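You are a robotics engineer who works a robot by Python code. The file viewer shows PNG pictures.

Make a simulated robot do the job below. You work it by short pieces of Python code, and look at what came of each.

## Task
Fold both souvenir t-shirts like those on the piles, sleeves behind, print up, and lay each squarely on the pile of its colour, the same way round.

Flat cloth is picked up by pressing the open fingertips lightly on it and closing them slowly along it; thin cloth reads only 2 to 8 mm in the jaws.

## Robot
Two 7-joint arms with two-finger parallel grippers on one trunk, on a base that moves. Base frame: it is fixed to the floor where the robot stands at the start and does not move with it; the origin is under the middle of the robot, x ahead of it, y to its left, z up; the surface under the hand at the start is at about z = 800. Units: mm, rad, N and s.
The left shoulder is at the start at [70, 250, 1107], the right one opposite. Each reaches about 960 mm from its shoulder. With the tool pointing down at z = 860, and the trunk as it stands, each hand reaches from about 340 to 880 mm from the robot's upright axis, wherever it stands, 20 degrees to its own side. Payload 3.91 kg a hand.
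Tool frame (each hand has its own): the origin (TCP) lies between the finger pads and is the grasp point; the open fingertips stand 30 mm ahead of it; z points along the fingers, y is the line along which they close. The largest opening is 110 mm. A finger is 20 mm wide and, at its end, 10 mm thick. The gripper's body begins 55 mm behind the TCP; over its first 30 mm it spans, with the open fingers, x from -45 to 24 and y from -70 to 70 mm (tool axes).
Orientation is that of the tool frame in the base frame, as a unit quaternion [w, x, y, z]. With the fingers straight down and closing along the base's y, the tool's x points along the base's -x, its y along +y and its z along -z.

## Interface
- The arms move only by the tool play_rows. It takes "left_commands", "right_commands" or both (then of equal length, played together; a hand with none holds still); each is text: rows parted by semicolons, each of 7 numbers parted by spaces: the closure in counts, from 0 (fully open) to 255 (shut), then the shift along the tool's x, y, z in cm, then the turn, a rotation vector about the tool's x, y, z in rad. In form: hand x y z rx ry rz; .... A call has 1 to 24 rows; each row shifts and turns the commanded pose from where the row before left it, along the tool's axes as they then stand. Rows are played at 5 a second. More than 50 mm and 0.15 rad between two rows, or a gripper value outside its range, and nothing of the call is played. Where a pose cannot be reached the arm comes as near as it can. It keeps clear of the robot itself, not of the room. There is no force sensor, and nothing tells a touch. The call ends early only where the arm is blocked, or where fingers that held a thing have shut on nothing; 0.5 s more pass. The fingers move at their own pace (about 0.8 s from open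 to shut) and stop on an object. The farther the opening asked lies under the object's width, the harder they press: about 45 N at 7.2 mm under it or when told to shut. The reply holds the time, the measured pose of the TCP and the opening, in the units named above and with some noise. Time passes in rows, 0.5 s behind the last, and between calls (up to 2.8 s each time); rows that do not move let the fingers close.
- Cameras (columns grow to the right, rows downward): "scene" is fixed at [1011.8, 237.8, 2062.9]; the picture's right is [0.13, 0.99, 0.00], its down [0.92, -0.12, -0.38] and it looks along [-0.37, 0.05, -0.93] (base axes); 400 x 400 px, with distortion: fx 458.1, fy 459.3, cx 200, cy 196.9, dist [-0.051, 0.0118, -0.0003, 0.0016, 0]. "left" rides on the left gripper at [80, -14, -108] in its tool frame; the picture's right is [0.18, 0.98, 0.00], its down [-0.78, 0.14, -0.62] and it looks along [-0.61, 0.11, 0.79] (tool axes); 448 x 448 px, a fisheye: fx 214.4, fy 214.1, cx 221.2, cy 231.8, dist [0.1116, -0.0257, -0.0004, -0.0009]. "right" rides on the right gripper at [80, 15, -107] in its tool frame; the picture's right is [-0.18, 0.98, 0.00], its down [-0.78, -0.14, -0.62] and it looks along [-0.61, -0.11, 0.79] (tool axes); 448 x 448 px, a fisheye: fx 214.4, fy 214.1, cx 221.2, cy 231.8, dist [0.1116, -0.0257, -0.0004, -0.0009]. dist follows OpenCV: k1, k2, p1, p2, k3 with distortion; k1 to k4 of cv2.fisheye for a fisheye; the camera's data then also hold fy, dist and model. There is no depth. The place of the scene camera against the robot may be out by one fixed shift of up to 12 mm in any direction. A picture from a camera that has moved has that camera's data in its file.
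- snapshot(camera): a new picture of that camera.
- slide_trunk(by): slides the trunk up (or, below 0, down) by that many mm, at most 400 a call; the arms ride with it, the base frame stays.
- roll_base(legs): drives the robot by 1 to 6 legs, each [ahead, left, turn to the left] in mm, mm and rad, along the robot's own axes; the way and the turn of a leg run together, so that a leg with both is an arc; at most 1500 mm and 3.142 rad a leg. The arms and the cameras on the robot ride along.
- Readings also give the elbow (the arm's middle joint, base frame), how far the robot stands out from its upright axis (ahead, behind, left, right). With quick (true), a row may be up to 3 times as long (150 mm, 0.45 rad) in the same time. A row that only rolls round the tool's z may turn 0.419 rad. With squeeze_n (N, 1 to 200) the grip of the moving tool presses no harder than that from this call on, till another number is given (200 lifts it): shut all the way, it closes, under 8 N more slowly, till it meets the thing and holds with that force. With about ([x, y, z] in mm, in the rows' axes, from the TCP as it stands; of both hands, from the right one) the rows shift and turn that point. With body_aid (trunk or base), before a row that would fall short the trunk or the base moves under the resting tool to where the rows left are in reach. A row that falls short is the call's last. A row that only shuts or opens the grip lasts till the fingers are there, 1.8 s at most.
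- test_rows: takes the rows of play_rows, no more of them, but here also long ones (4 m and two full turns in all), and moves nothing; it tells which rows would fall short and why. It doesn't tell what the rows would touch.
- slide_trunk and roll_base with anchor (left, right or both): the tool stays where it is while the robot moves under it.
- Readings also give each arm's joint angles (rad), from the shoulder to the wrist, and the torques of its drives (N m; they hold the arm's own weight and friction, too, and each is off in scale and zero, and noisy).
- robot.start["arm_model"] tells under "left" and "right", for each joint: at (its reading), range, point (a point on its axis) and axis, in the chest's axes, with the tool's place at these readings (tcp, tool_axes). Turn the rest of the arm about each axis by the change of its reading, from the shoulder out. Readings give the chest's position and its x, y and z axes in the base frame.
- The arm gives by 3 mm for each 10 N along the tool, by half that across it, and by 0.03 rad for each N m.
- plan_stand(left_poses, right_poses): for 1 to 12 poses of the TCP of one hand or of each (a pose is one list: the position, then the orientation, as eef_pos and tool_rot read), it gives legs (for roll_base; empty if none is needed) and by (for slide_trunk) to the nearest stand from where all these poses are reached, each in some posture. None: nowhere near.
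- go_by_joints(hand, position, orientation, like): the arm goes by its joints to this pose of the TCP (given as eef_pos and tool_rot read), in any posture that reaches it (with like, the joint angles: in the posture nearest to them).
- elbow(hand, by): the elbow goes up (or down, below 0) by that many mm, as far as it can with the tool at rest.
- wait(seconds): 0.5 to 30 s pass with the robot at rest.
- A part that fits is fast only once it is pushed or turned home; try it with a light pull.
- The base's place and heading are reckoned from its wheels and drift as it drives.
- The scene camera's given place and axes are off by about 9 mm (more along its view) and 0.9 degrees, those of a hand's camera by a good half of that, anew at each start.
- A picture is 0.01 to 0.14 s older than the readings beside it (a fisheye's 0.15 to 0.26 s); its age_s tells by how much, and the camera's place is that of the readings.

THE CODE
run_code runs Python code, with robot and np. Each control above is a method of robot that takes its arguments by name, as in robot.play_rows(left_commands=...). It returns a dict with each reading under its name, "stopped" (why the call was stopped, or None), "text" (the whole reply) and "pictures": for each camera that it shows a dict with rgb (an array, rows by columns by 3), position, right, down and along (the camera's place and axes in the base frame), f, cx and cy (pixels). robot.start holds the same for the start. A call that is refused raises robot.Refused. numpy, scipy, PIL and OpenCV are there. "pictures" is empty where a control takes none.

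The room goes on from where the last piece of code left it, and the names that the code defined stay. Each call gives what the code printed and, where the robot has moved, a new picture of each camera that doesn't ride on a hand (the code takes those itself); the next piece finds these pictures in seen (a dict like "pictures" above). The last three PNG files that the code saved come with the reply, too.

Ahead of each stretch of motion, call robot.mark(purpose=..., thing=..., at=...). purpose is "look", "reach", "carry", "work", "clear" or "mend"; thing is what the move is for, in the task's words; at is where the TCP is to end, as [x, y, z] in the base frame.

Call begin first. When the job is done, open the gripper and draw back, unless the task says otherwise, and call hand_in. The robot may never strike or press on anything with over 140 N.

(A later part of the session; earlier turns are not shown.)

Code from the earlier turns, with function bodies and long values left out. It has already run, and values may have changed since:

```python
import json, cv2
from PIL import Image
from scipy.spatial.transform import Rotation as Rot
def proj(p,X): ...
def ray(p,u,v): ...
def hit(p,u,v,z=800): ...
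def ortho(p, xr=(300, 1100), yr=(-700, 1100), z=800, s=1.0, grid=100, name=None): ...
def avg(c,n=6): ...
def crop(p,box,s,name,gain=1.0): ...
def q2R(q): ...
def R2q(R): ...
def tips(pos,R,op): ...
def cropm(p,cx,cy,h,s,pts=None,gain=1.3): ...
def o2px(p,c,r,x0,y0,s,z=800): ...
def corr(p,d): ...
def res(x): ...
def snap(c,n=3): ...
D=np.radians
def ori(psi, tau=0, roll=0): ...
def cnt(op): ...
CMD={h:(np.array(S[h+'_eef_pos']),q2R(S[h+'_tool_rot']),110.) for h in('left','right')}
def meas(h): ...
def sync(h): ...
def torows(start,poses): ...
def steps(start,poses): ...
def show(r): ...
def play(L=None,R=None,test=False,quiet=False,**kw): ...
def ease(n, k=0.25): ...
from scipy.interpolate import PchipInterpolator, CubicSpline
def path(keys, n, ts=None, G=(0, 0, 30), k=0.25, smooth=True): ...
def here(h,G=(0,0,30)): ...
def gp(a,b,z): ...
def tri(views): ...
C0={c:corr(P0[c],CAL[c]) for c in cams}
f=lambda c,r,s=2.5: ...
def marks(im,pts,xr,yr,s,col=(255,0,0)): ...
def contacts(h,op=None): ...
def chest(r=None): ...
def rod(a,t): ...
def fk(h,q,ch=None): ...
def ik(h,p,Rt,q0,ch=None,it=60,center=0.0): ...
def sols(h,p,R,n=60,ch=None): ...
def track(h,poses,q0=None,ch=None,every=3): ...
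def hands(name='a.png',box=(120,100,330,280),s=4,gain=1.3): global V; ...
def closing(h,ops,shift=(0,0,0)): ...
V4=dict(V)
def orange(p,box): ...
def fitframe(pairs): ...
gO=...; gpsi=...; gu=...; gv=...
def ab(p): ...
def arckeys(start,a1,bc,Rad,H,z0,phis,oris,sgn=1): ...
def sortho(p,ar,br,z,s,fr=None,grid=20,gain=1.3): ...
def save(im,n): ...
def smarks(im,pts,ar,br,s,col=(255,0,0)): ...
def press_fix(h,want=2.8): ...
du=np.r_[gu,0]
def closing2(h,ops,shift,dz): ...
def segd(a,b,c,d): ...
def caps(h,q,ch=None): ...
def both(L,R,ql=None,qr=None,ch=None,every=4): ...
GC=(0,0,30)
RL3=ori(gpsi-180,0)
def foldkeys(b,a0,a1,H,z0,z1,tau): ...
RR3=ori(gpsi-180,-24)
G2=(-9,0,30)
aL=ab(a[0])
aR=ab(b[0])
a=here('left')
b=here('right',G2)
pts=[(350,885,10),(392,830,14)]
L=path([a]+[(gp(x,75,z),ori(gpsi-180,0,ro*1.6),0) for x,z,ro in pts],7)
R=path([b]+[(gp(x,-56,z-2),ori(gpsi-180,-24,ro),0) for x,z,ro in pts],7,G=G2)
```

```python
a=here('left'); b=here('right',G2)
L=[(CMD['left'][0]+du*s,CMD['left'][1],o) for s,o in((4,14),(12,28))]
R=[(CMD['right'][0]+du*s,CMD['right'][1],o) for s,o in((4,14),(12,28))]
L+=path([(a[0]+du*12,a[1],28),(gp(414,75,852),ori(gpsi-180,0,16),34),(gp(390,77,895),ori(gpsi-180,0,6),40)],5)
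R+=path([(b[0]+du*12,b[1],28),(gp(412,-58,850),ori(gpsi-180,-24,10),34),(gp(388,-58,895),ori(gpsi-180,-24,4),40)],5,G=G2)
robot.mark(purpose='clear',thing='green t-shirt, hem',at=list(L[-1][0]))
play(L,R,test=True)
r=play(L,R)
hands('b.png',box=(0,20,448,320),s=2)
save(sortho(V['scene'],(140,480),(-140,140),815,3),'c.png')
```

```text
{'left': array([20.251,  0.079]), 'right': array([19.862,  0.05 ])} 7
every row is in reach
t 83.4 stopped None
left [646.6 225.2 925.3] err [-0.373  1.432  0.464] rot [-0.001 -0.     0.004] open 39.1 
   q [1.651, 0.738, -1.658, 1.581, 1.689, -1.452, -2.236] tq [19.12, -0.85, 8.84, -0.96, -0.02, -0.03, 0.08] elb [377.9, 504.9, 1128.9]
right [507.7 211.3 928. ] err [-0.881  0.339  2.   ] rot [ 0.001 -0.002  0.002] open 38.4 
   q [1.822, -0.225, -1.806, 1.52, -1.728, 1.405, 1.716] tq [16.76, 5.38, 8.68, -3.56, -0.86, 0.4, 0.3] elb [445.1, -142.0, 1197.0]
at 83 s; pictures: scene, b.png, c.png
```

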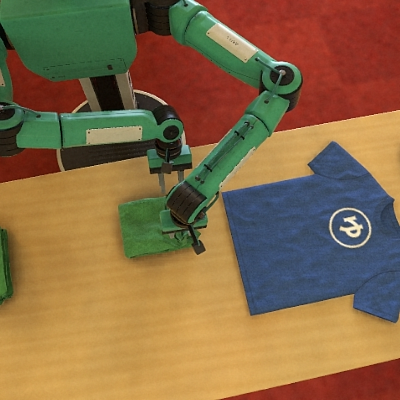

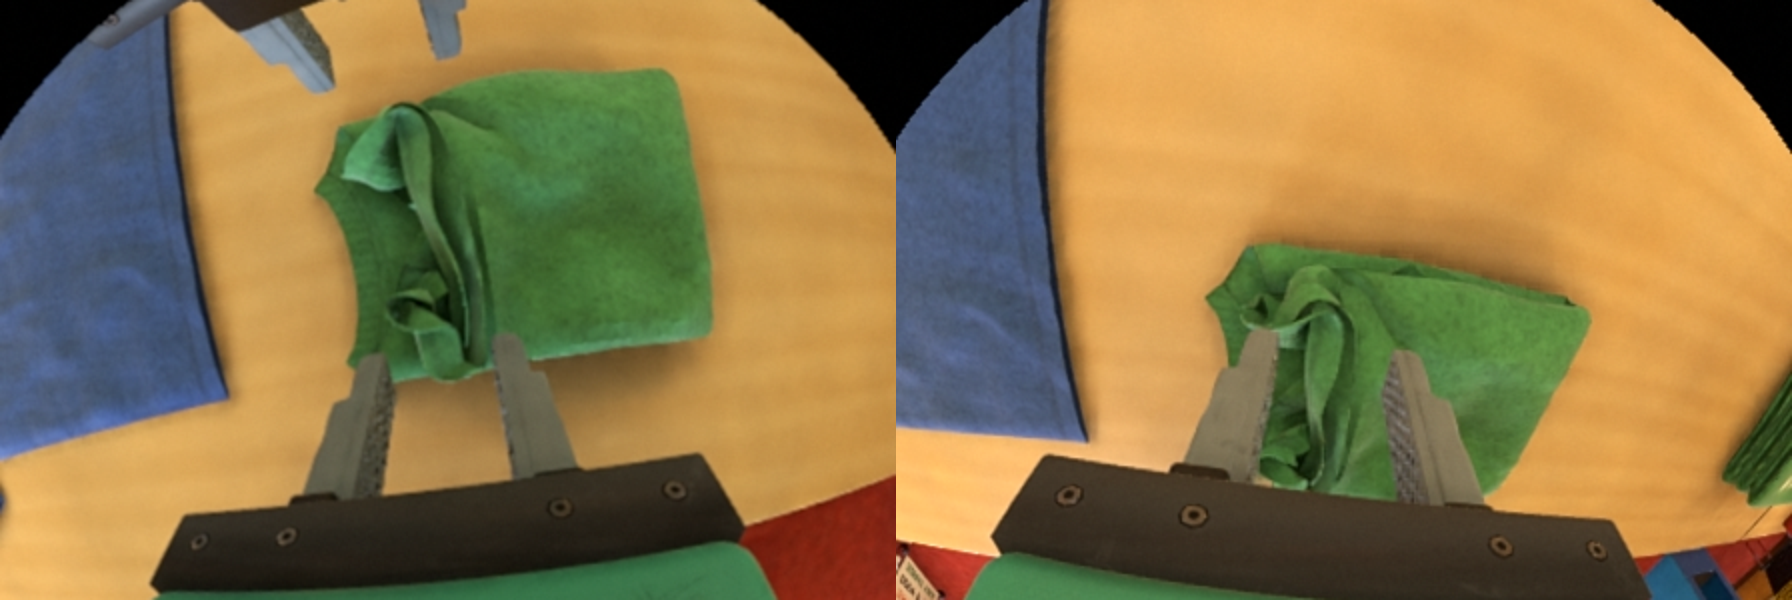

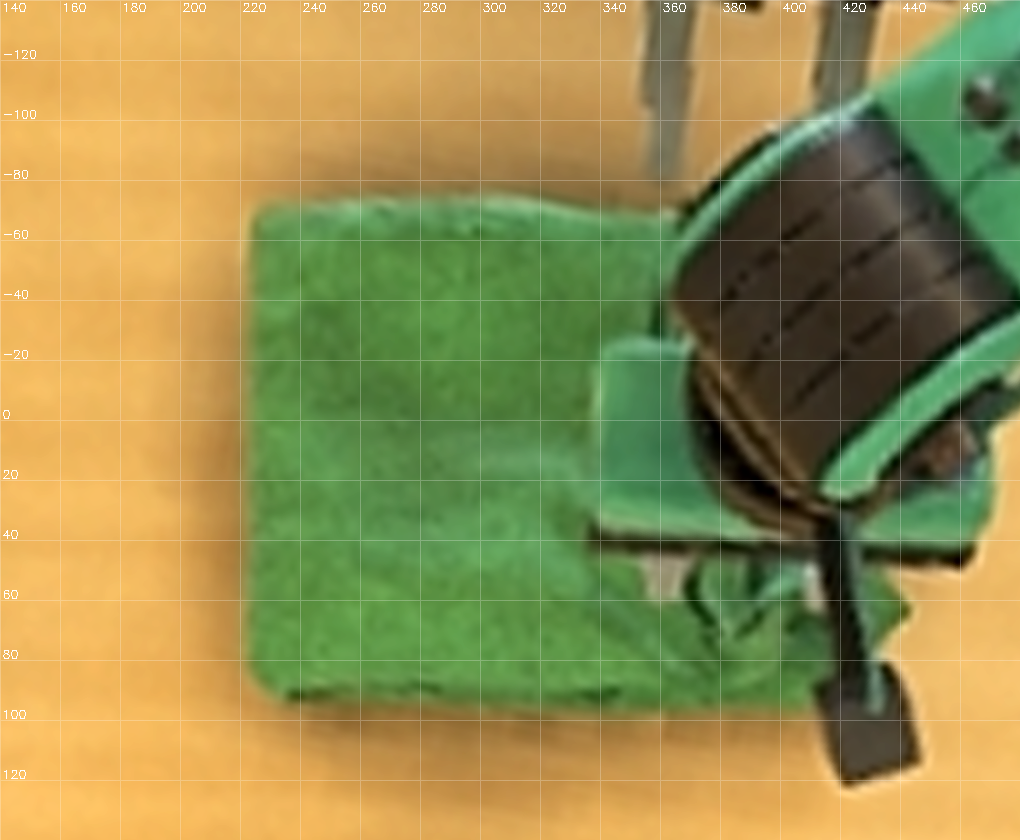

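```python
def tripts(A,B,pairs,sa=2,oa=(0,20),ob=(0,20),offb=896):
    for n,(a,b) in pairs.items():
        ua=np.array([a[0]/sa-.5+oa[0],a[1]/sa-.5+oa[1]]); ub=np.array([(b[0]-offb)/sa-.5+ob[0],b[1]/sa-.5+ob[1]])
        X,e=tri([(A,ua),(B,ub)]); print(n,ab(X).round(1),np.round(e,1))
tripts(V['right'],V['left'],dict(collarfar=((314,190),(1205,297)),foldfar=((668,70),(1588,312)),curlfar=((398,102),(1318,268)),tipfar=((342,177),(1244,318)),bluecorner=((228,399),(1087,441)),curlmid=((440,235),(1312,410))))
def sweep(views,ar,br,zs,win=11,s=1.0):
    O,u,v=gO,gu,gv
    B,A=np.meshgrid(np.arange(br[0],br[1],1/s),np.arange(ar[0],ar[1],1/s),indexing='ij'); XY=O+A[...,None]*u+B[...,None]*v
    sc=[]
    for z in zs:
        ims=[]
        for p in views:
            uu,vv=proj(p,np.concatenate([XY,np.full(A.shape+(1,),z)],-1))
            g=np.log(cv2.remap(p['rgb'].astype(np.float32),uu.astype(np.float32),vv.astype(np.float32),cv2.INTER_LINEAR)[...,1]+5)
            g=cv2.GaussianBlur(g,(0,0),1.0*s)-cv2.GaussianBlur(g,(0,0),5*s); ims.append(g)
        bl=lambda a:cv2.GaussianBlur(a,(0,0),win*s/2)
        t=0
        for i in range(len(ims)):
            for j in range(i): t=t+bl(ims[i]*ims[j])/np.sqrt(bl(ims[i]**2)*bl(ims[j]**2)+1e-9)
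        sc.append(t)
    sc=np.array(sc); return np.array(zs)[sc.argmax(0)],sc.max(0)
H,sc=sweep([V['right'],V['left']],(200,460),(-90,110),np.arange(796,876,2.))
print(np.arange(200,460,15)); 
for i in range(0,200,15): print(i-90,np.where(sc[i,::15]>0.45,H[i,::15]-800,-1).astype(int))
```

```text
collarfar [448.8  61.2 804.3] [1.4 1.6]
foldfar [230.8  95.  824.8] [2.5 2.5]
curlfar [390.9  91.6 826.1] [3.2 3.6]
tipfar [426.8  58.3 820.7] [0.7 0.8]
bluecorner [533.9 -51.3 803.7] [0.5 0.5]
curlmid [382.6  11.5 832. ] [2.9 2.7]
[200 215 230 245 260 275 290 305 320 335 350 365 380 395 410 425 440 455]
-90 [ 6 72 62 74 -1 -1 -1 -1  2 -1 48 54 -1 -1 -4 70 -1 74]
-75 [-4 36 -1 30 30 30 34 32 32 32 -1 -1 -1 -1 -1 -1 -1  4]
-60 [-2 36 -1 30 30 30 34 70 32 32 -1 -1 -1 -1 26 -1 -1  4]
-45 [68 66 48 -1 -1 50 -1 -1 -1 -1 44 -1 -4 -2 24 -1 -1 -1]
-30 [74 38 74 16 -1 70 -1 -1 -1 -1 36 36 44 44 -1 -1 -1 -1]
-15 [40 16 74 74 32 44 -1 -1 -1 -1 36 32 34 66 44 -1 -1 48]
0 [74 74 72 30 28 44 -1 -1 -1 62 36 34 40 -1 -1 -1 -1 -2]
15 [36 38 72 -1 -2 30 -1 -1 -1 28 32 36 50 44 -1 -1 -1  0]
30 [64 62 60 -1 36 -1  2 38 -1 -1 -1 42 42 20 -1 -1 -1  6]
45 [30 34 72 -1 58 -1 38 26 -1 -1 24 40 42 22 22  2 50  8]
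60 [68 70 70 70 22 -1 -1 44 -1 -1 40 40 28 24 38 -1  0 42]
75 [68 68 70 70 50 -1 -1 -1 70 -1 40 -1 48 26 72 40 -2  0]
90 [68 70 70 70 70 22 24 28 28 30 30 30 46 -1 -1 -4 -4 -4]
105 [32 30 34 34 20 24 24 26 26 24 -2  2  6 -1 10 -2 -2 64]
at 83 s; pictures: none, as the robot has not moved
```

```python
oL=ori(gpsi-180,0,8); oR=ori(gpsi-180,-30,5)
st=[(345,862,10),(342,838,0),(375,830,0),(405,820,0),(428,817,0),(432,850,10),(380,885,30)]
L=path([here('left')]+[(gp(x,62,z),oL,o) for x,z,o in st],14,ts=[0,2,3,4.5,6,7.2,8.5,10],k=0.1)
R=path([here('right',G2)]+[(gp(x,-36,z+1),oR,o) for x,z,o in st],14,ts=[0,2,3,4.5,6,7.2,8.5,10],G=G2,k=0.1)
play(L,R,test=True); both(L,R,every=3)
```

```text
{'left': array([33.273,  0.013]), 'right': array([33.273,  0.041])} 14
every row is in reach
0 [ 1.63  0.72 -1.64  1.58  1.68 -1.45 -2.22] [ 1.81 -0.21 -1.82  1.53 -1.76  1.4   1.71] [np.float64(0.0), np.float64(0.0)] 32 ('wrist', 'cam')
3 [ 1.53  0.68 -1.62  1.6   1.61 -1.38 -2.16] [ 1.73 -0.15 -1.89  1.6  -1.94  1.38  1.79] [np.float64(0.0), np.float64(0.0)] 22 ('wrist', 'cam')
6 [ 1.48  0.76 -1.59  1.61  1.58 -1.38 -2.23] [ 1.66 -0.25 -1.87  1.47 -1.98  1.41  1.76] [np.float64(0.0), np.float64(0.0)] 22 ('wrist', 'cam')
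9 [ 1.44  0.84 -1.56  1.61  1.57 -1.38 -2.3 ] [ 1.59 -0.35 -1.84  1.32 -2.    1.44  1.72] [np.float64(0.0), np.float64(0.0)] 22 ('wrist', 'cam')
12 [ 1.52  0.79 -1.52  1.63  1.62 -1.47 -2.24] [ 1.7  -0.26 -1.78  1.44 -1.94  1.48  1.71] [np.float64(0.0), np.float64(0.0)] 22 ('wrist', 'cam')
13 [ 1.53  0.75 -1.52  1.62  1.63 -1.48 -2.21] [ 1.73 -0.21 -1.78  1.51 -1.92  1.48  1.72] [np.float64(0.0), np.float64(0.0)] 22 ('wrist', 'cam')
at 83 s; pictures: scene
```

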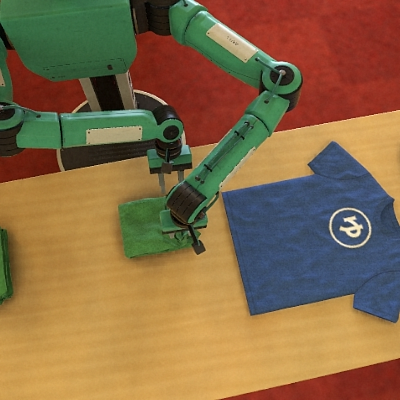

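```python
st=[(345,864,5),(342,838,0),(375,830,0),(405,820,0),(428,817,0),(434,848,5)]
L=path([here('left')]+[(gp(x,62,z),oL,o) for x,z,o in st],13,ts=[0,2,3,4.5,6,7.2,8.4],k=0.1)
R=path([here('right',G2)]+[(gp(x,-36,z+1),oR,o) for x,z,o in st],13,ts=[0,2,3,4.5,6,7.2,8.4],G=G2,k=0.1)
robot.mark(purpose='work',thing='green t-shirt: smooth the hem flat',at=list(L[-3][0]))
r=play(L,R,quiet=True)
L=path([here('left'),(gp(400,66,885),RL3,25),(gp(290,74,885),RL3,46),(gp(240,76,868),RL3,46)],8)
R=path([here('right',G2),(gp(400,-44,885),RR3,25),(gp(290,-58,885),RR3,46),(gp(240,-60,868),RR3,46)],8,G=G2)
robot.mark(purpose='reach',thing='green t-shirt, corners of the cross fold',at=list(gp(240,76,835)))
r=play(L,R)
hands('b.png',box=(0,20,448,320),s=2)
save(sortho(V['scene'],(140,480),(-140,140),815,3),'c.png')
save(np.hstack([smarks(sortho(V[c],(180,460),(-110,130),815,2.8),list(contacts('left'))+list(contacts('right')),(180,460),(-110,130),2.8) for c in('right','left')]),'a.png')
```

```text
t 88.6 stopped None
left [656.4  71.8 898.2] err [-0.345  0.859  0.2  ] rot [-0.002 -0.002  0.004] open 46.0 
   q [1.597, 0.382, -1.665, 1.428, 1.602, -1.489, -2.025] tq [20.82, -0.5, 8.78, -0.86, -0.11, 0.01, 0.03] elb [449.0, 380.0, 1120.0]
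right [516.3  59.8 899.7] err [-0.811 -1.297  0.633] rot [ 0.007 -0.002  0.001] open 46.0 
   q [1.787, 0.169, -1.88, 1.922, -1.901, 1.293, 1.765] tq [18.44, 0.79, 8.17, -0.89, -0.76, 0.44, 0.36] elb [460.1, -298.9, 1191.0]
at 89 s; pictures: scene, b.png, c.png, a.png
```

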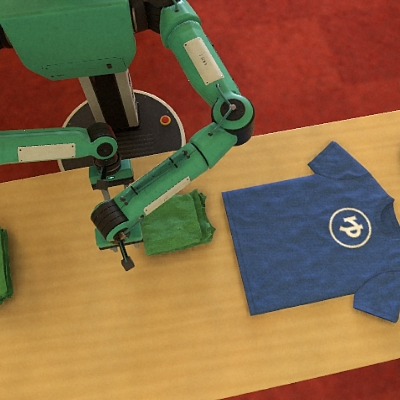

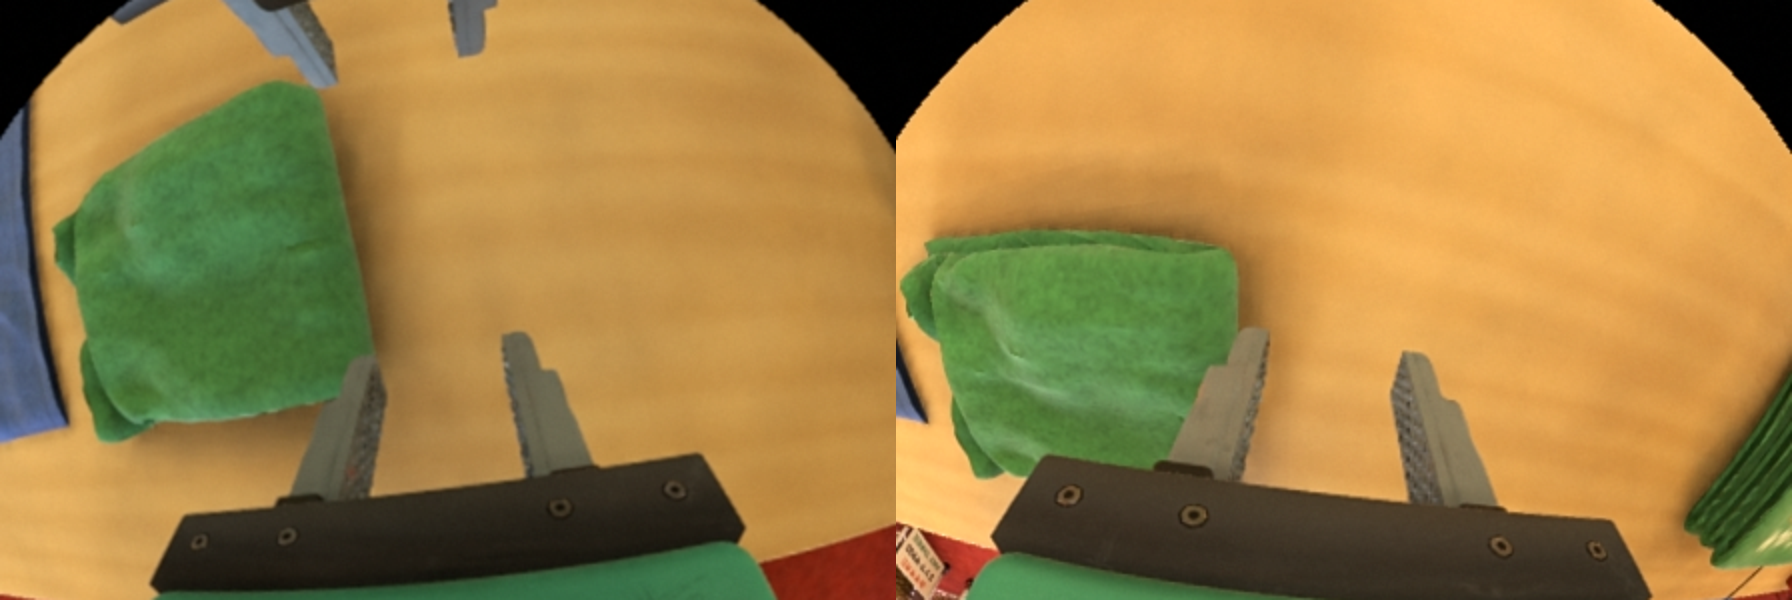

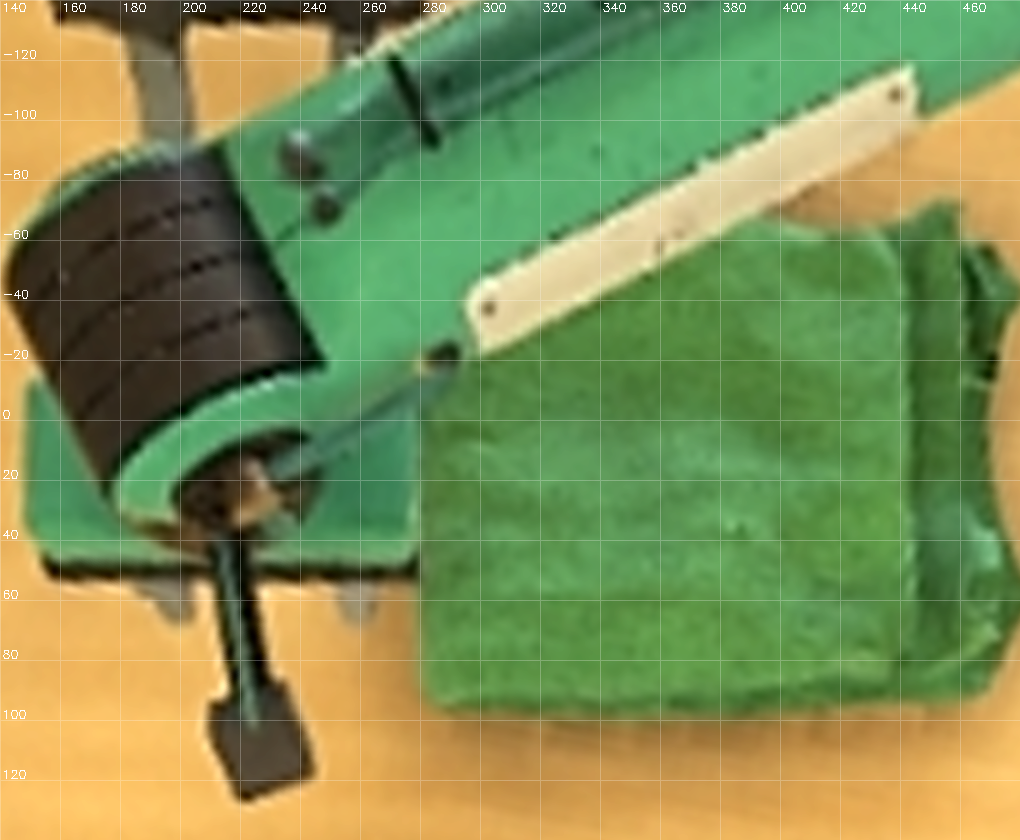

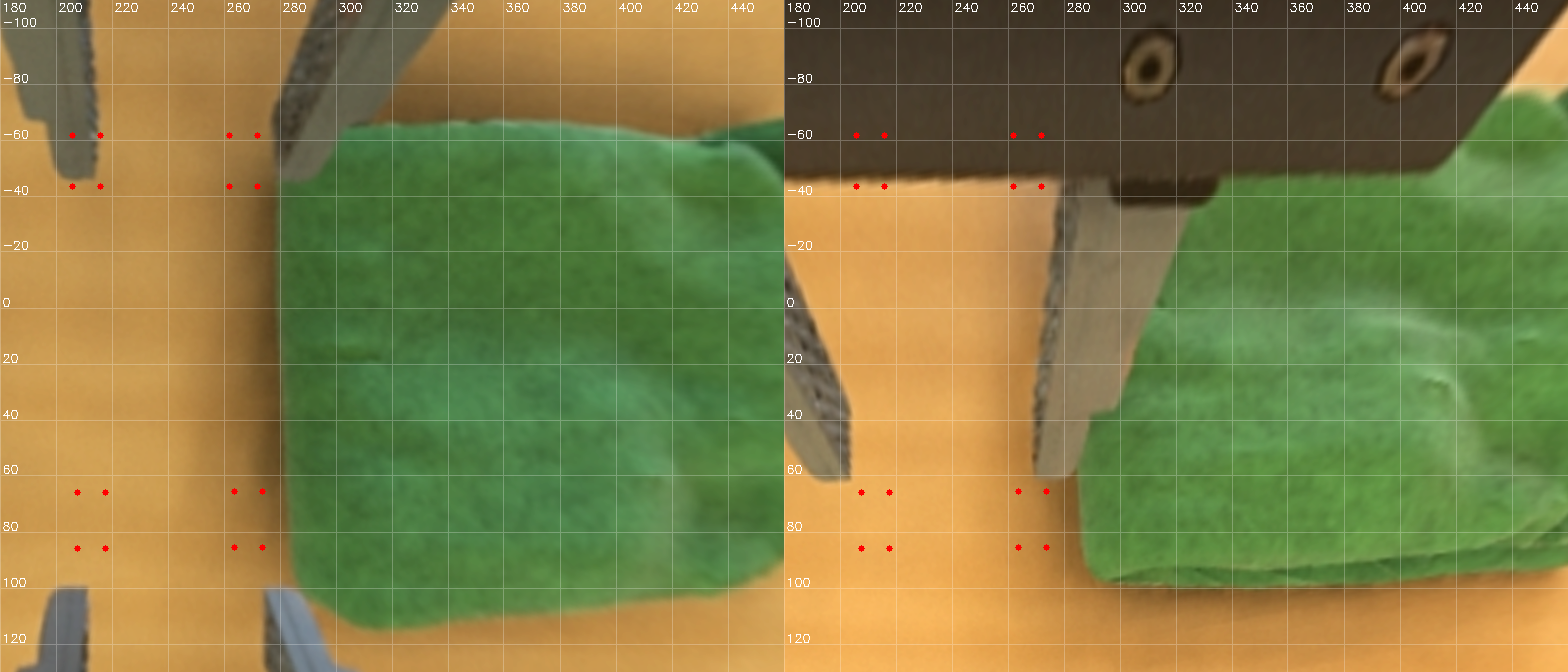

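```python
V5=dict(V)
a=sortho(snap('scene',8),(250,530),(-110,130),812,3.2)
b=sortho(V['right'],(250,530),(-110,130),808,3.2)
save(np.hstack([a,b]),'a.png')
crop(V['left'],(0,120,190,270),6,'b.png',1.3)
crop(V['right'],(10,50,200,250),5,'c.png',1.4)
```

```text
at 89 s; pictures: a.png, b.png, c.png
```

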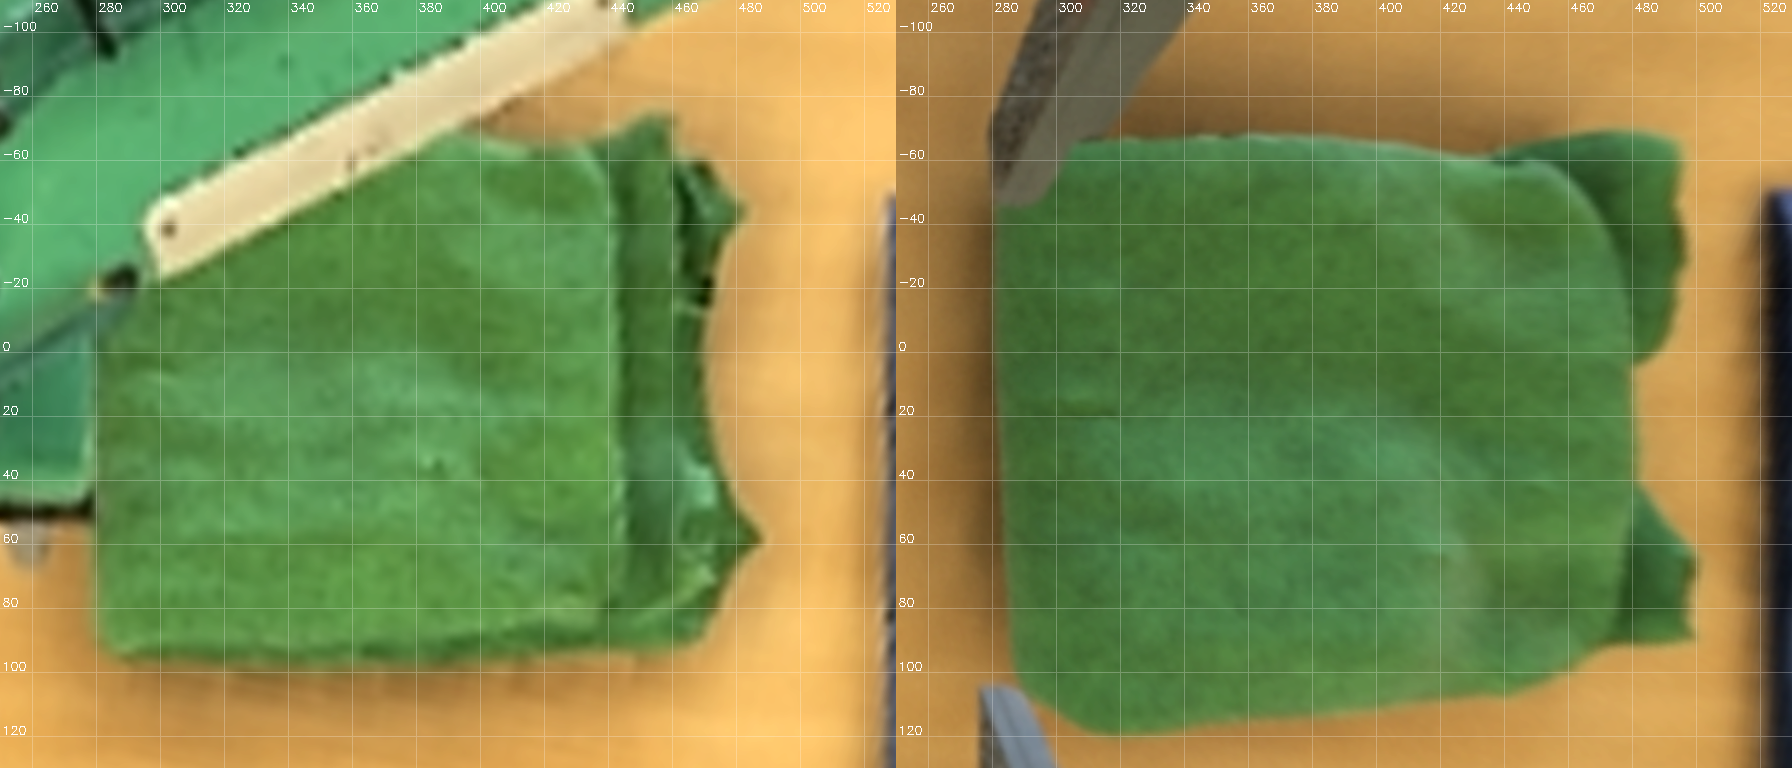

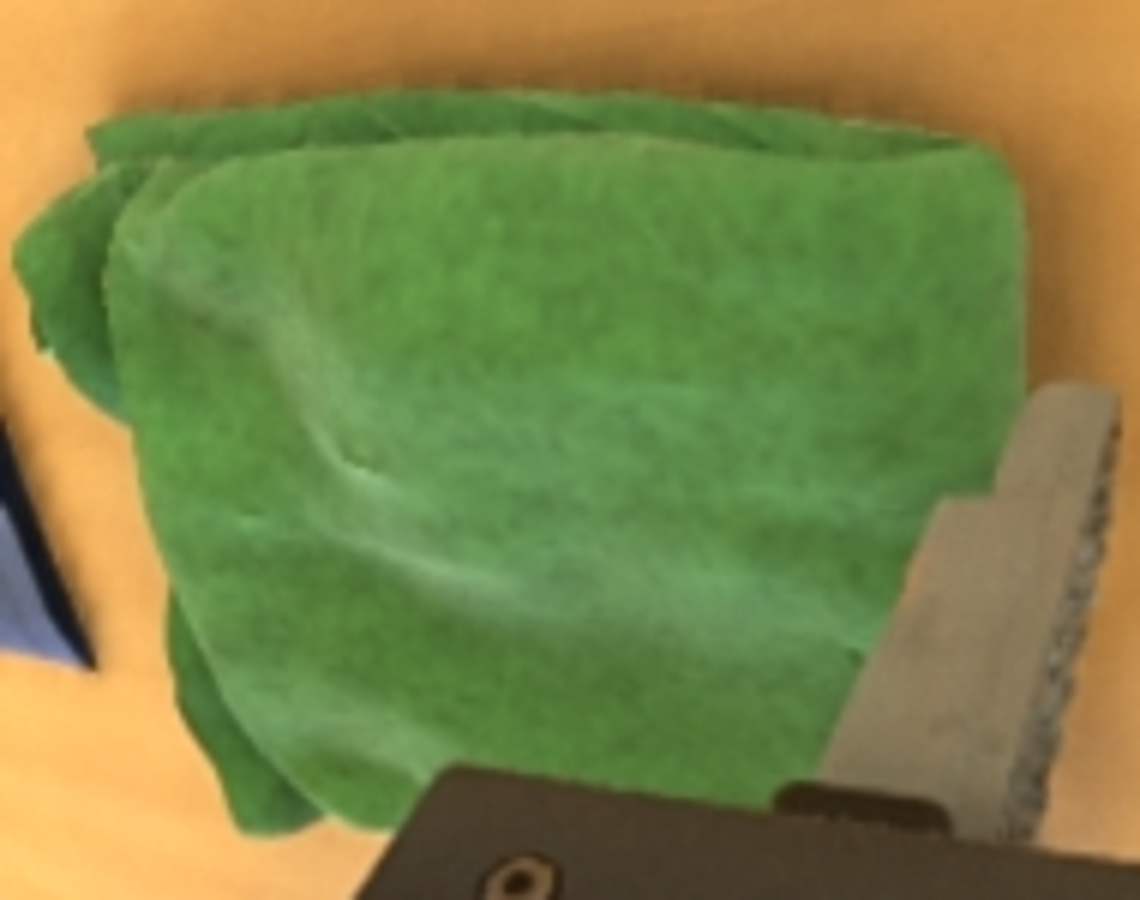

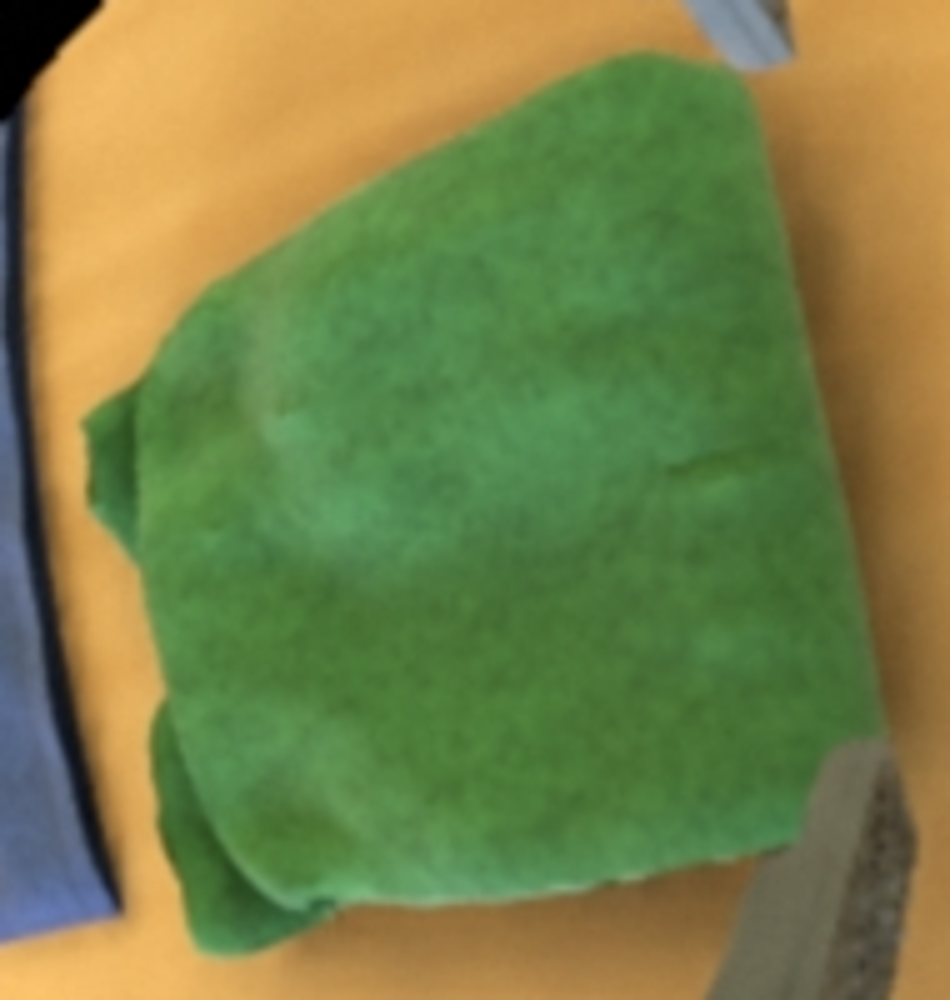

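```python
pl=gp(299,80,808); pr=gp(295,-59,810.5)
L=path([here('left'),(pl+[0,0,35]-du*6,RL3,42),(pl+[0,0,14],RL3,42),(pl,RL3,42)],7,ts=[0,1.2,2,2.8],k=0.1)
R=path([here('right',G2),(pr+[0,0,35]-du*6,RR3,42),(pr+[0,0,14],RR3,42),(pr,RR3,42)],7,ts=[0,1.2,2,2.8],G=G2,k=0.1)
robot.mark(purpose='reach',thing='green t-shirt, corners of the cross fold',at=list(L[-1][0]))
r=play(L,R)
hands('b.png',box=(60,80,380,300),s=3)
```

```text
t 90.5 stopped None
left [656.5 131.1 840. ] err [-0.086  1.024  2.   ] rot [ 0.    -0.002  0.002] open 41.4 
   q [1.524, 0.492, -1.709, 1.464, 1.541, -1.407, -2.093] tq [18.61, -0.33, 7.07, -0.48, -0.02, 0.0, 0.02] elb [430.9, 421.0, 1093.0]
right [513.1 115.2 843.1] err [-1.141 -0.831  1.533] rot [ 0.006 -0.002  0.   ] open 42.9 
   q [1.684, 0.012, -1.927, 1.775, -1.972, 1.267, 1.815] tq [17.36, 1.84, 8.06, -0.09, -0.91, 0.3, 0.4] elb [467.9, -236.0, 1151.0]
at 94 s; pictures: scene, b.png
```

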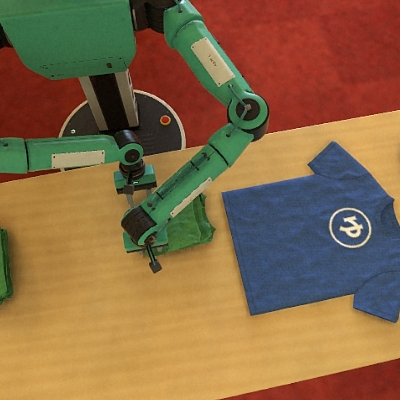

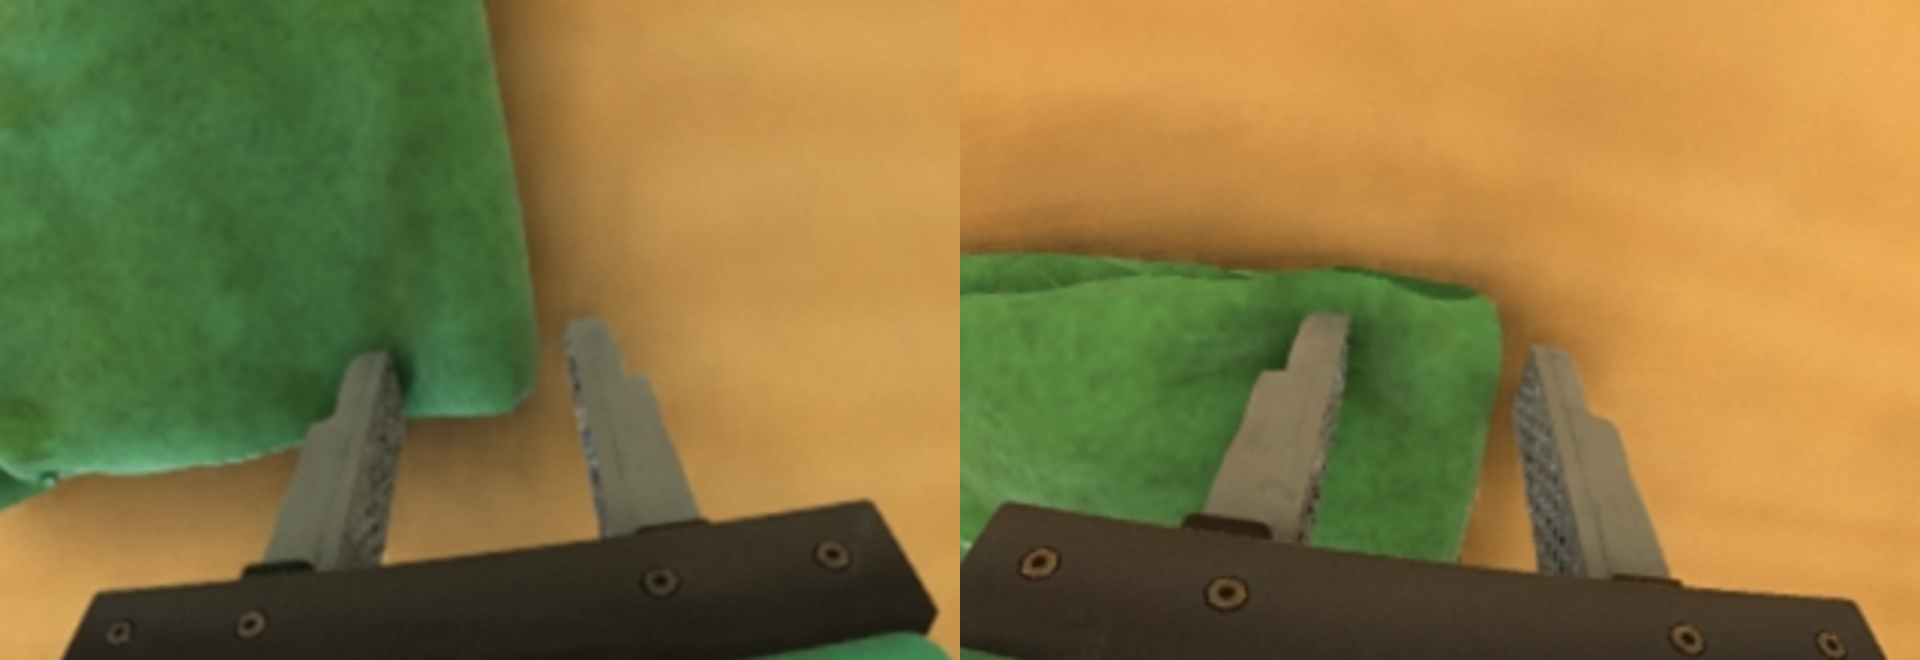

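```python
ops=[35,28,21,14,7,0,0]
robot.mark(purpose='carry',thing='folded green t-shirt to the green pile',at=[560,-300,900])
r=play(closing2('left',ops,du*13,-0.5),closing2('right',ops,du*15,-1))
hands('b.png',box=(60,80,380,300),s=3)
```

```text
t 96.2 stopped None
left [655.9 143.  840. ] err [ 0.229 -0.044  2.5  ] rot [-0.002  0.002  0.002] open 8.0 
   q [1.522, 0.518, -1.705, 1.475, 1.543, -1.408, -2.108] tq [18.45, 2.2, 6.99, -0.77, -0.48, -0.12, 0.02] elb [426.9, 431.1, 1093.2]
right [512.5 130.  842.1] err [-0.686 -0.994  1.533] rot [ 0.004 -0.    -0.002] open 8.0 
   q [1.676, -0.024, -1.92, 1.738, -1.963, 1.276, 1.812] tq [17.25, -0.39, 8.13, 0.76, -0.76, 0.15, 0.22] elb [467.9, -222.0, 1148.0]
at 100 s; pictures: scene, b.png
```

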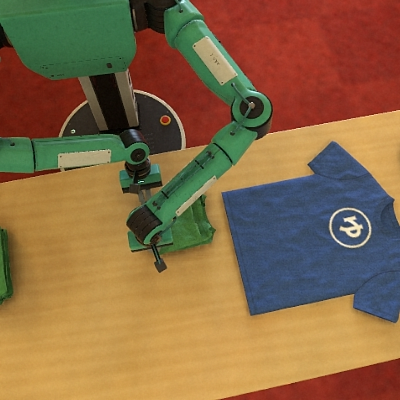

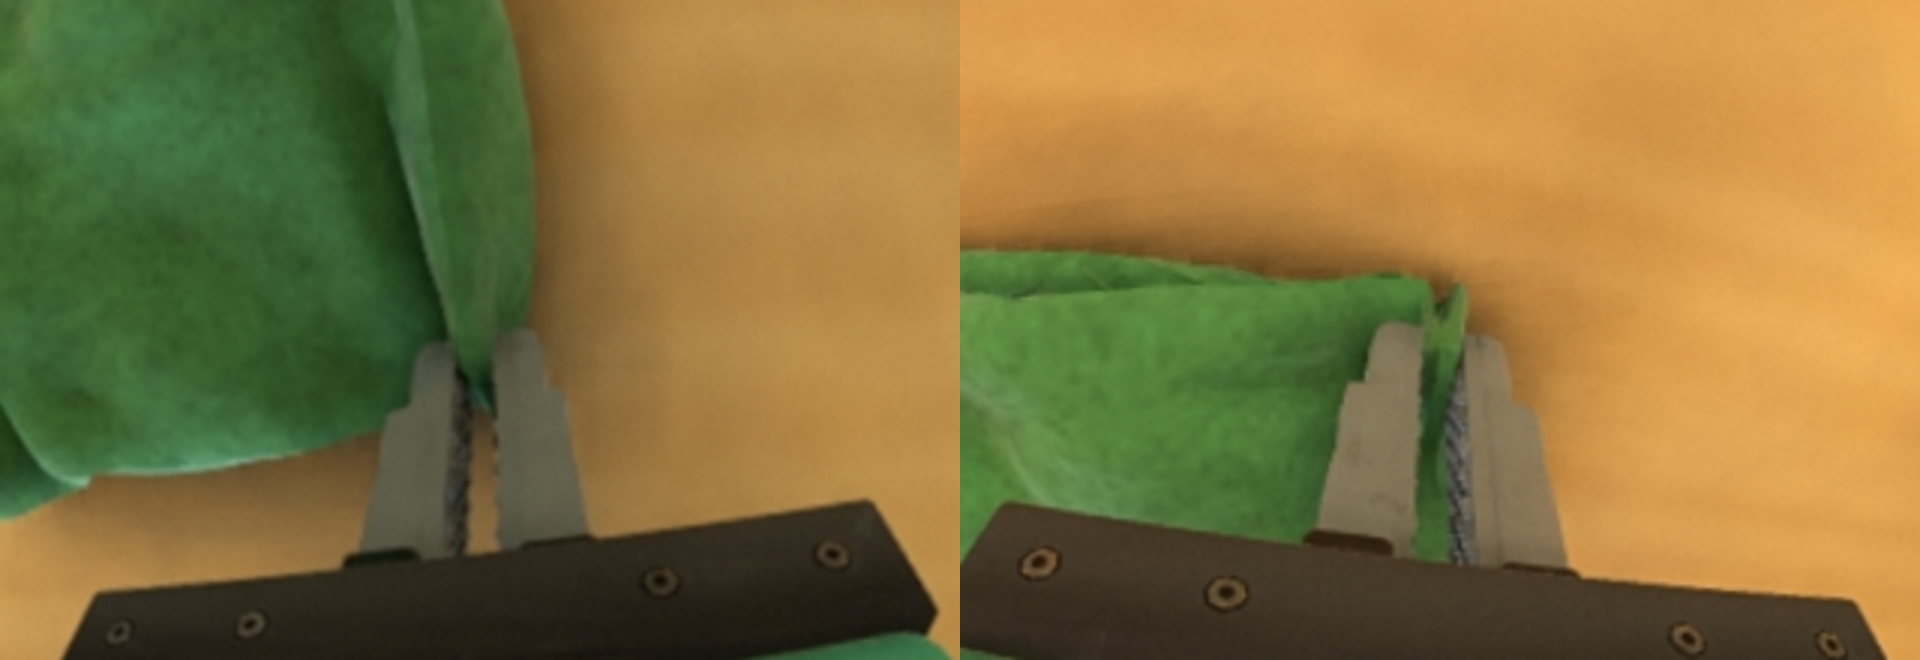

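```python
LOG=[]
def Rz(d): return Rot.from_euler('z',D(d)).as_matrix()
def pair(keys,n,ts=None,k=0.2,GL=GC,GR=G2,spread=None):
    # keys: (centre, turn in deg about z from now, optional roll in deg about the line between the hands)
    a=here('left',GL); b=here('right',GR); c0=(a[0]+b[0])/2; ax=(a[0]-b[0])/np.linalg.norm(a[0]-b[0])
    K=np.array([[*c0,0,0]]+[[*q[0],q[1],q[2] if len(q)>2 else 0] for q in keys],float)
    if ts is None:
        d=np.r_[0,np.cumsum(np.linalg.norm(np.diff(K*[1,1,1,3,3],axis=0),axis=1))]; ts=d
    ts=np.array(ts,float)/ts[-1]; X=PchipInterpolator(ts,K)(np.clip(ease(n,k),0,1)); L=[];R=[]
    for x in X:
        Q=Rz(x[3])@rod(ax,D(x[4]))
        for out,e,G in((L,a,GL),(R,b,GR)):
            Rr=Q@e[1]; out.append((x[:3]+Q@(e[0]-c0)-Rr@np.array(G,float),Rr,e[2]))
    return L,R
c0=(here('left')[0]+here('right',G2)[0])/2; print(c0)
L,R=pair([(c0+[0,15,70],0),(c0+[5,40,170],0),(c0+[15,25,255],8),([640,70,1095],48),([655,-25,1098],91)],24)
play(L,R,test=True); ql,qr=both(L,R,every=3)
print('leg',hit(V4['left'],160/2,197/2,0),hit(V4['left'],835/2,238/2,0), 'base rim',hit(V4['left'],350/2,108/2,250))
```

```text
[586.414 137.159 808.5  ]
{'left': array([31.419,  0.145]), 'right': array([31.873,  0.145])} 24
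every row is in reach
0 [ 1.52  0.52 -1.69  1.47  1.54 -1.42 -2.12] [ 1.66 -0.03 -1.9   1.72 -1.96  1.3   1.78] [np.float64(0.0), np.float64(0.0)] 41 ('wrist', 'cam')
3 [ 1.58  0.56 -1.64  1.49  1.58 -1.5  -2.13] [ 1.72 -0.03 -1.8   1.71 -1.88  1.37  1.74] [np.float64(0.0), np.float64(0.0)] 40 ('fore', 'cam')
6 [ 1.7   0.59 -1.61  1.48  1.68 -1.61 -2.18] [ 1.85 -0.07 -1.71  1.63 -1.72  1.42  1.66] [np.float64(0.0), np.float64(0.0)] 35 ('fore', 'cam')
9 [ 1.85  0.55 -1.62  1.39  1.79 -1.71 -2.15] [ 1.99 -0.02 -1.64  1.6  -1.57  1.44  1.49] [np.float64(0.0), np.float64(0.0)] 35 ('fore', 'cam')
12 [ 1.92  0.48 -1.66  1.29  1.85 -1.73 -1.93] [ 2.01  0.15 -1.61  1.66 -1.51  1.38  1.14] [np.float64(0.0), np.float64(0.0)] 41 ('wrist', 'cam')
15 [ 1.95  0.4  -1.69  1.22  1.89 -1.72 -1.5 ] [ 1.94  0.38 -1.55  1.67 -1.42  1.32  0.5 ] [np.float64(0.0), np.float64(0.0)] 41 ('wrist', 'cam')
18 [ 1.97  0.35 -1.7   1.23  1.93 -1.7  -1.04] [ 1.86  0.49 -1.49  1.55 -1.27  1.38 -0.12] [np.float64(0.0), np.float64(0.0)] 41 ('wrist', 'cam')
21 [ 1.99  0.3  -1.7   1.26  1.95 -1.69 -0.62] [ 1.83  0.51 -1.47  1.38 -1.14  1.5  -0.64] [np.float64(0.0), np.float64(0.0)] 41 ('wrist', 'cam')
23 [ 1.98  0.28 -1.69  1.26  1.95 -1.69 -0.5 ] [ 1.83  0.51 -1.49  1.32 -1.09  1.53 -0.78] [np.float64(0.0), np.float64(0.0)] 41 ('wrist', 'cam')
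leg [ 474.099 -496.441    0.   ] [ 323.593 1120.637    0.   ] base rim [293.043  -0.066 250.   ]
at 101 s; pictures: scene
```

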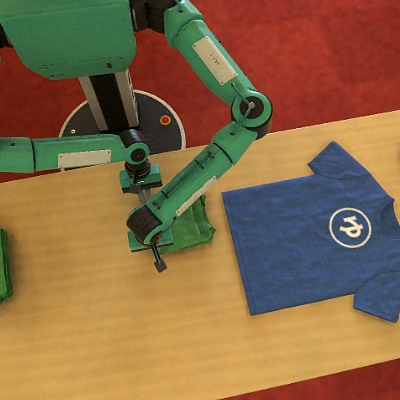

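```python
r=play(L,R)
def look(name='b.png',box=(0,0,448,330),s=2,gain=1.3):
    hands(name,box,s,gain); LOG.append(dict(V))
look()
crop(V['scene'],(0,100,200,300),5,'a.png',1.2)
```

```text
t 107.4 stopped None
left [ 647.9   45.7 1127. ] err [-0.007  1.556 -0.   ] rot [-0.001  0.001 -0.002] open 7.2 
   q [1.963, 0.288, -1.642, 1.279, 1.918, -1.714, -0.478] tq [20.38, 0.78, 7.81, -3.46, 0.01, -0.06, 0.05] elb [429.9, 343.9, 1260.0]
right [ 661.3  -99.6 1131. ] err [-1.142 -1.491  0.933] rot [-0.001  0.001 -0.004] open 7.2 
   q [1.731, 0.506, -1.306, 1.346, -1.216, 1.627, -0.724] tq [22.13, -1.01, 8.18, 0.23, -0.32, -0.16, 0.18] elb [424.0, -427.0, 1175.0]
at 108 s; pictures: scene, b.png, a.png
```

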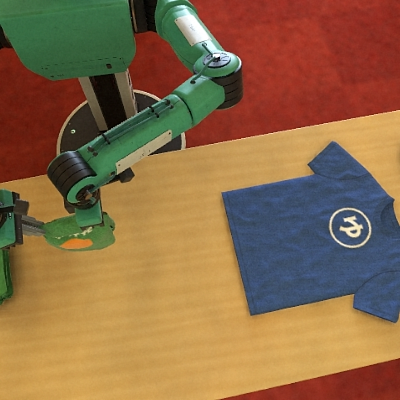

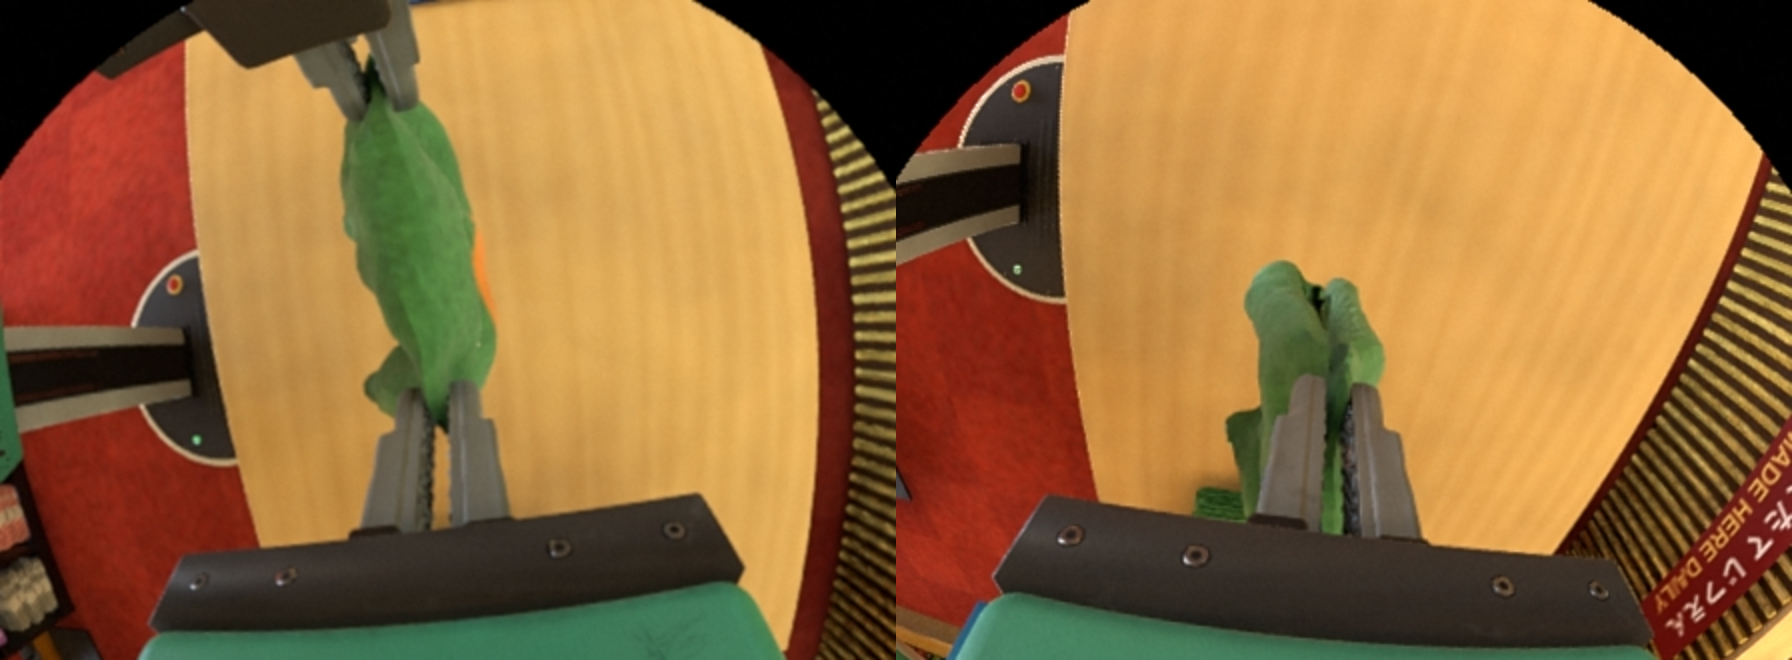

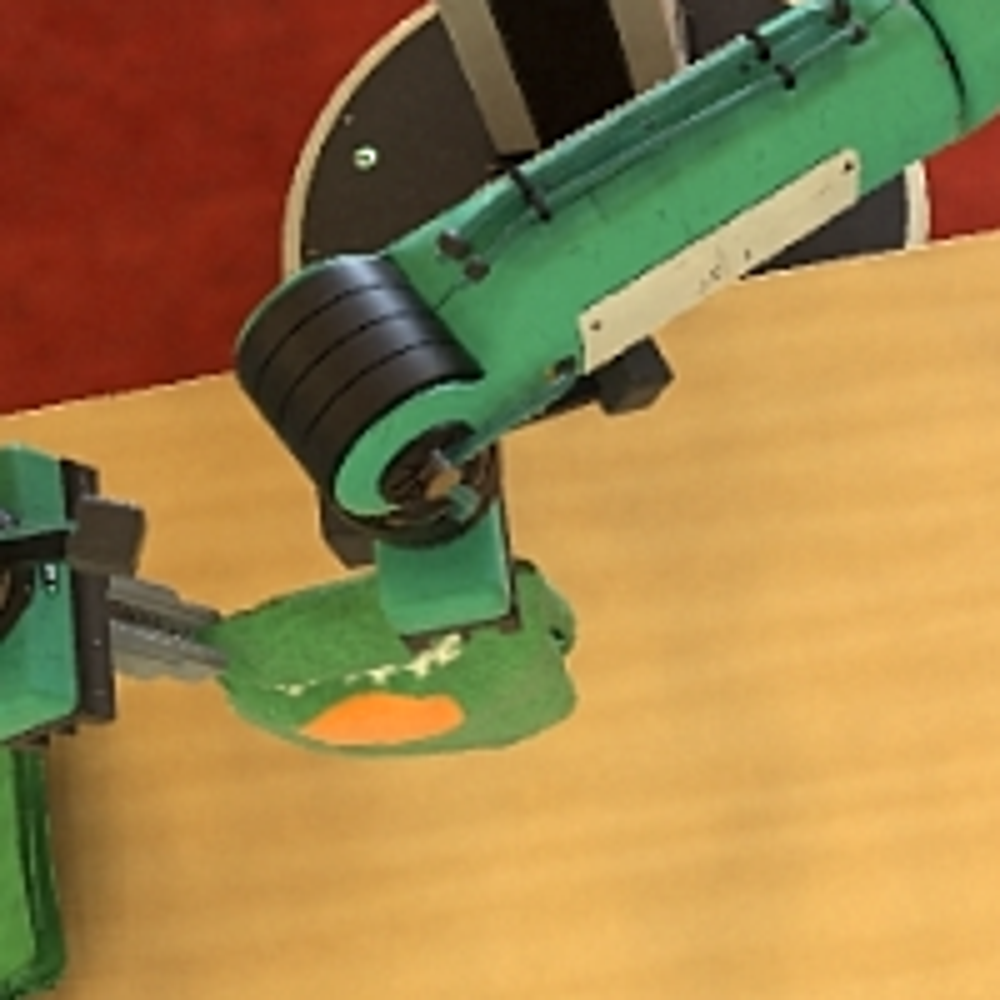

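```python
f2=lambda c,r:np.array([c/2-.5,r/2-.5])
print(tri([(V['right'],f2(366,385)),(V['left'],f2(1228-896,422))]))
print(tri([(V['scene'],np.array([572/5-.5,100+610/5-.5])),(V['left'],f2(1280-896,262))]))
print(tri([(V['scene'],np.array([577/5-.5,100+690/5-.5])),(V['left'],f2(1338-896,279))]))
print(orange(V['scene'],(50,230,100,255)))
crop(V['left'],(140,110,270,280),7,'a.png',1.3)
crop(V['right'],(150,20,280,230),5,'b.png',1.4)
ims=[ortho(p,(500,820),(-520,-240),z,2,20) for p,z in((C0['right'],840),(V5['left'],840),(V['scene'],840))]
Image.fromarray(np.clip(np.hstack(ims)*1.3,0,255).astype(np.uint8)).save('c.png')
```

```text
(array([589.306, -83.106, 934.103]), [1.0424676702046856, 0.9798633307954445])
(array([607.728,  53.181, 940.547]), [0.8206651012261929, 1.5945453499676419])
(array([648.223,  50.84 , 933.111]), [0.47464137623188174, 0.8800029351012486])
(array([ 76.555, 243.124]), 137)
at 108 s; pictures: a.png, b.png, c.png
```

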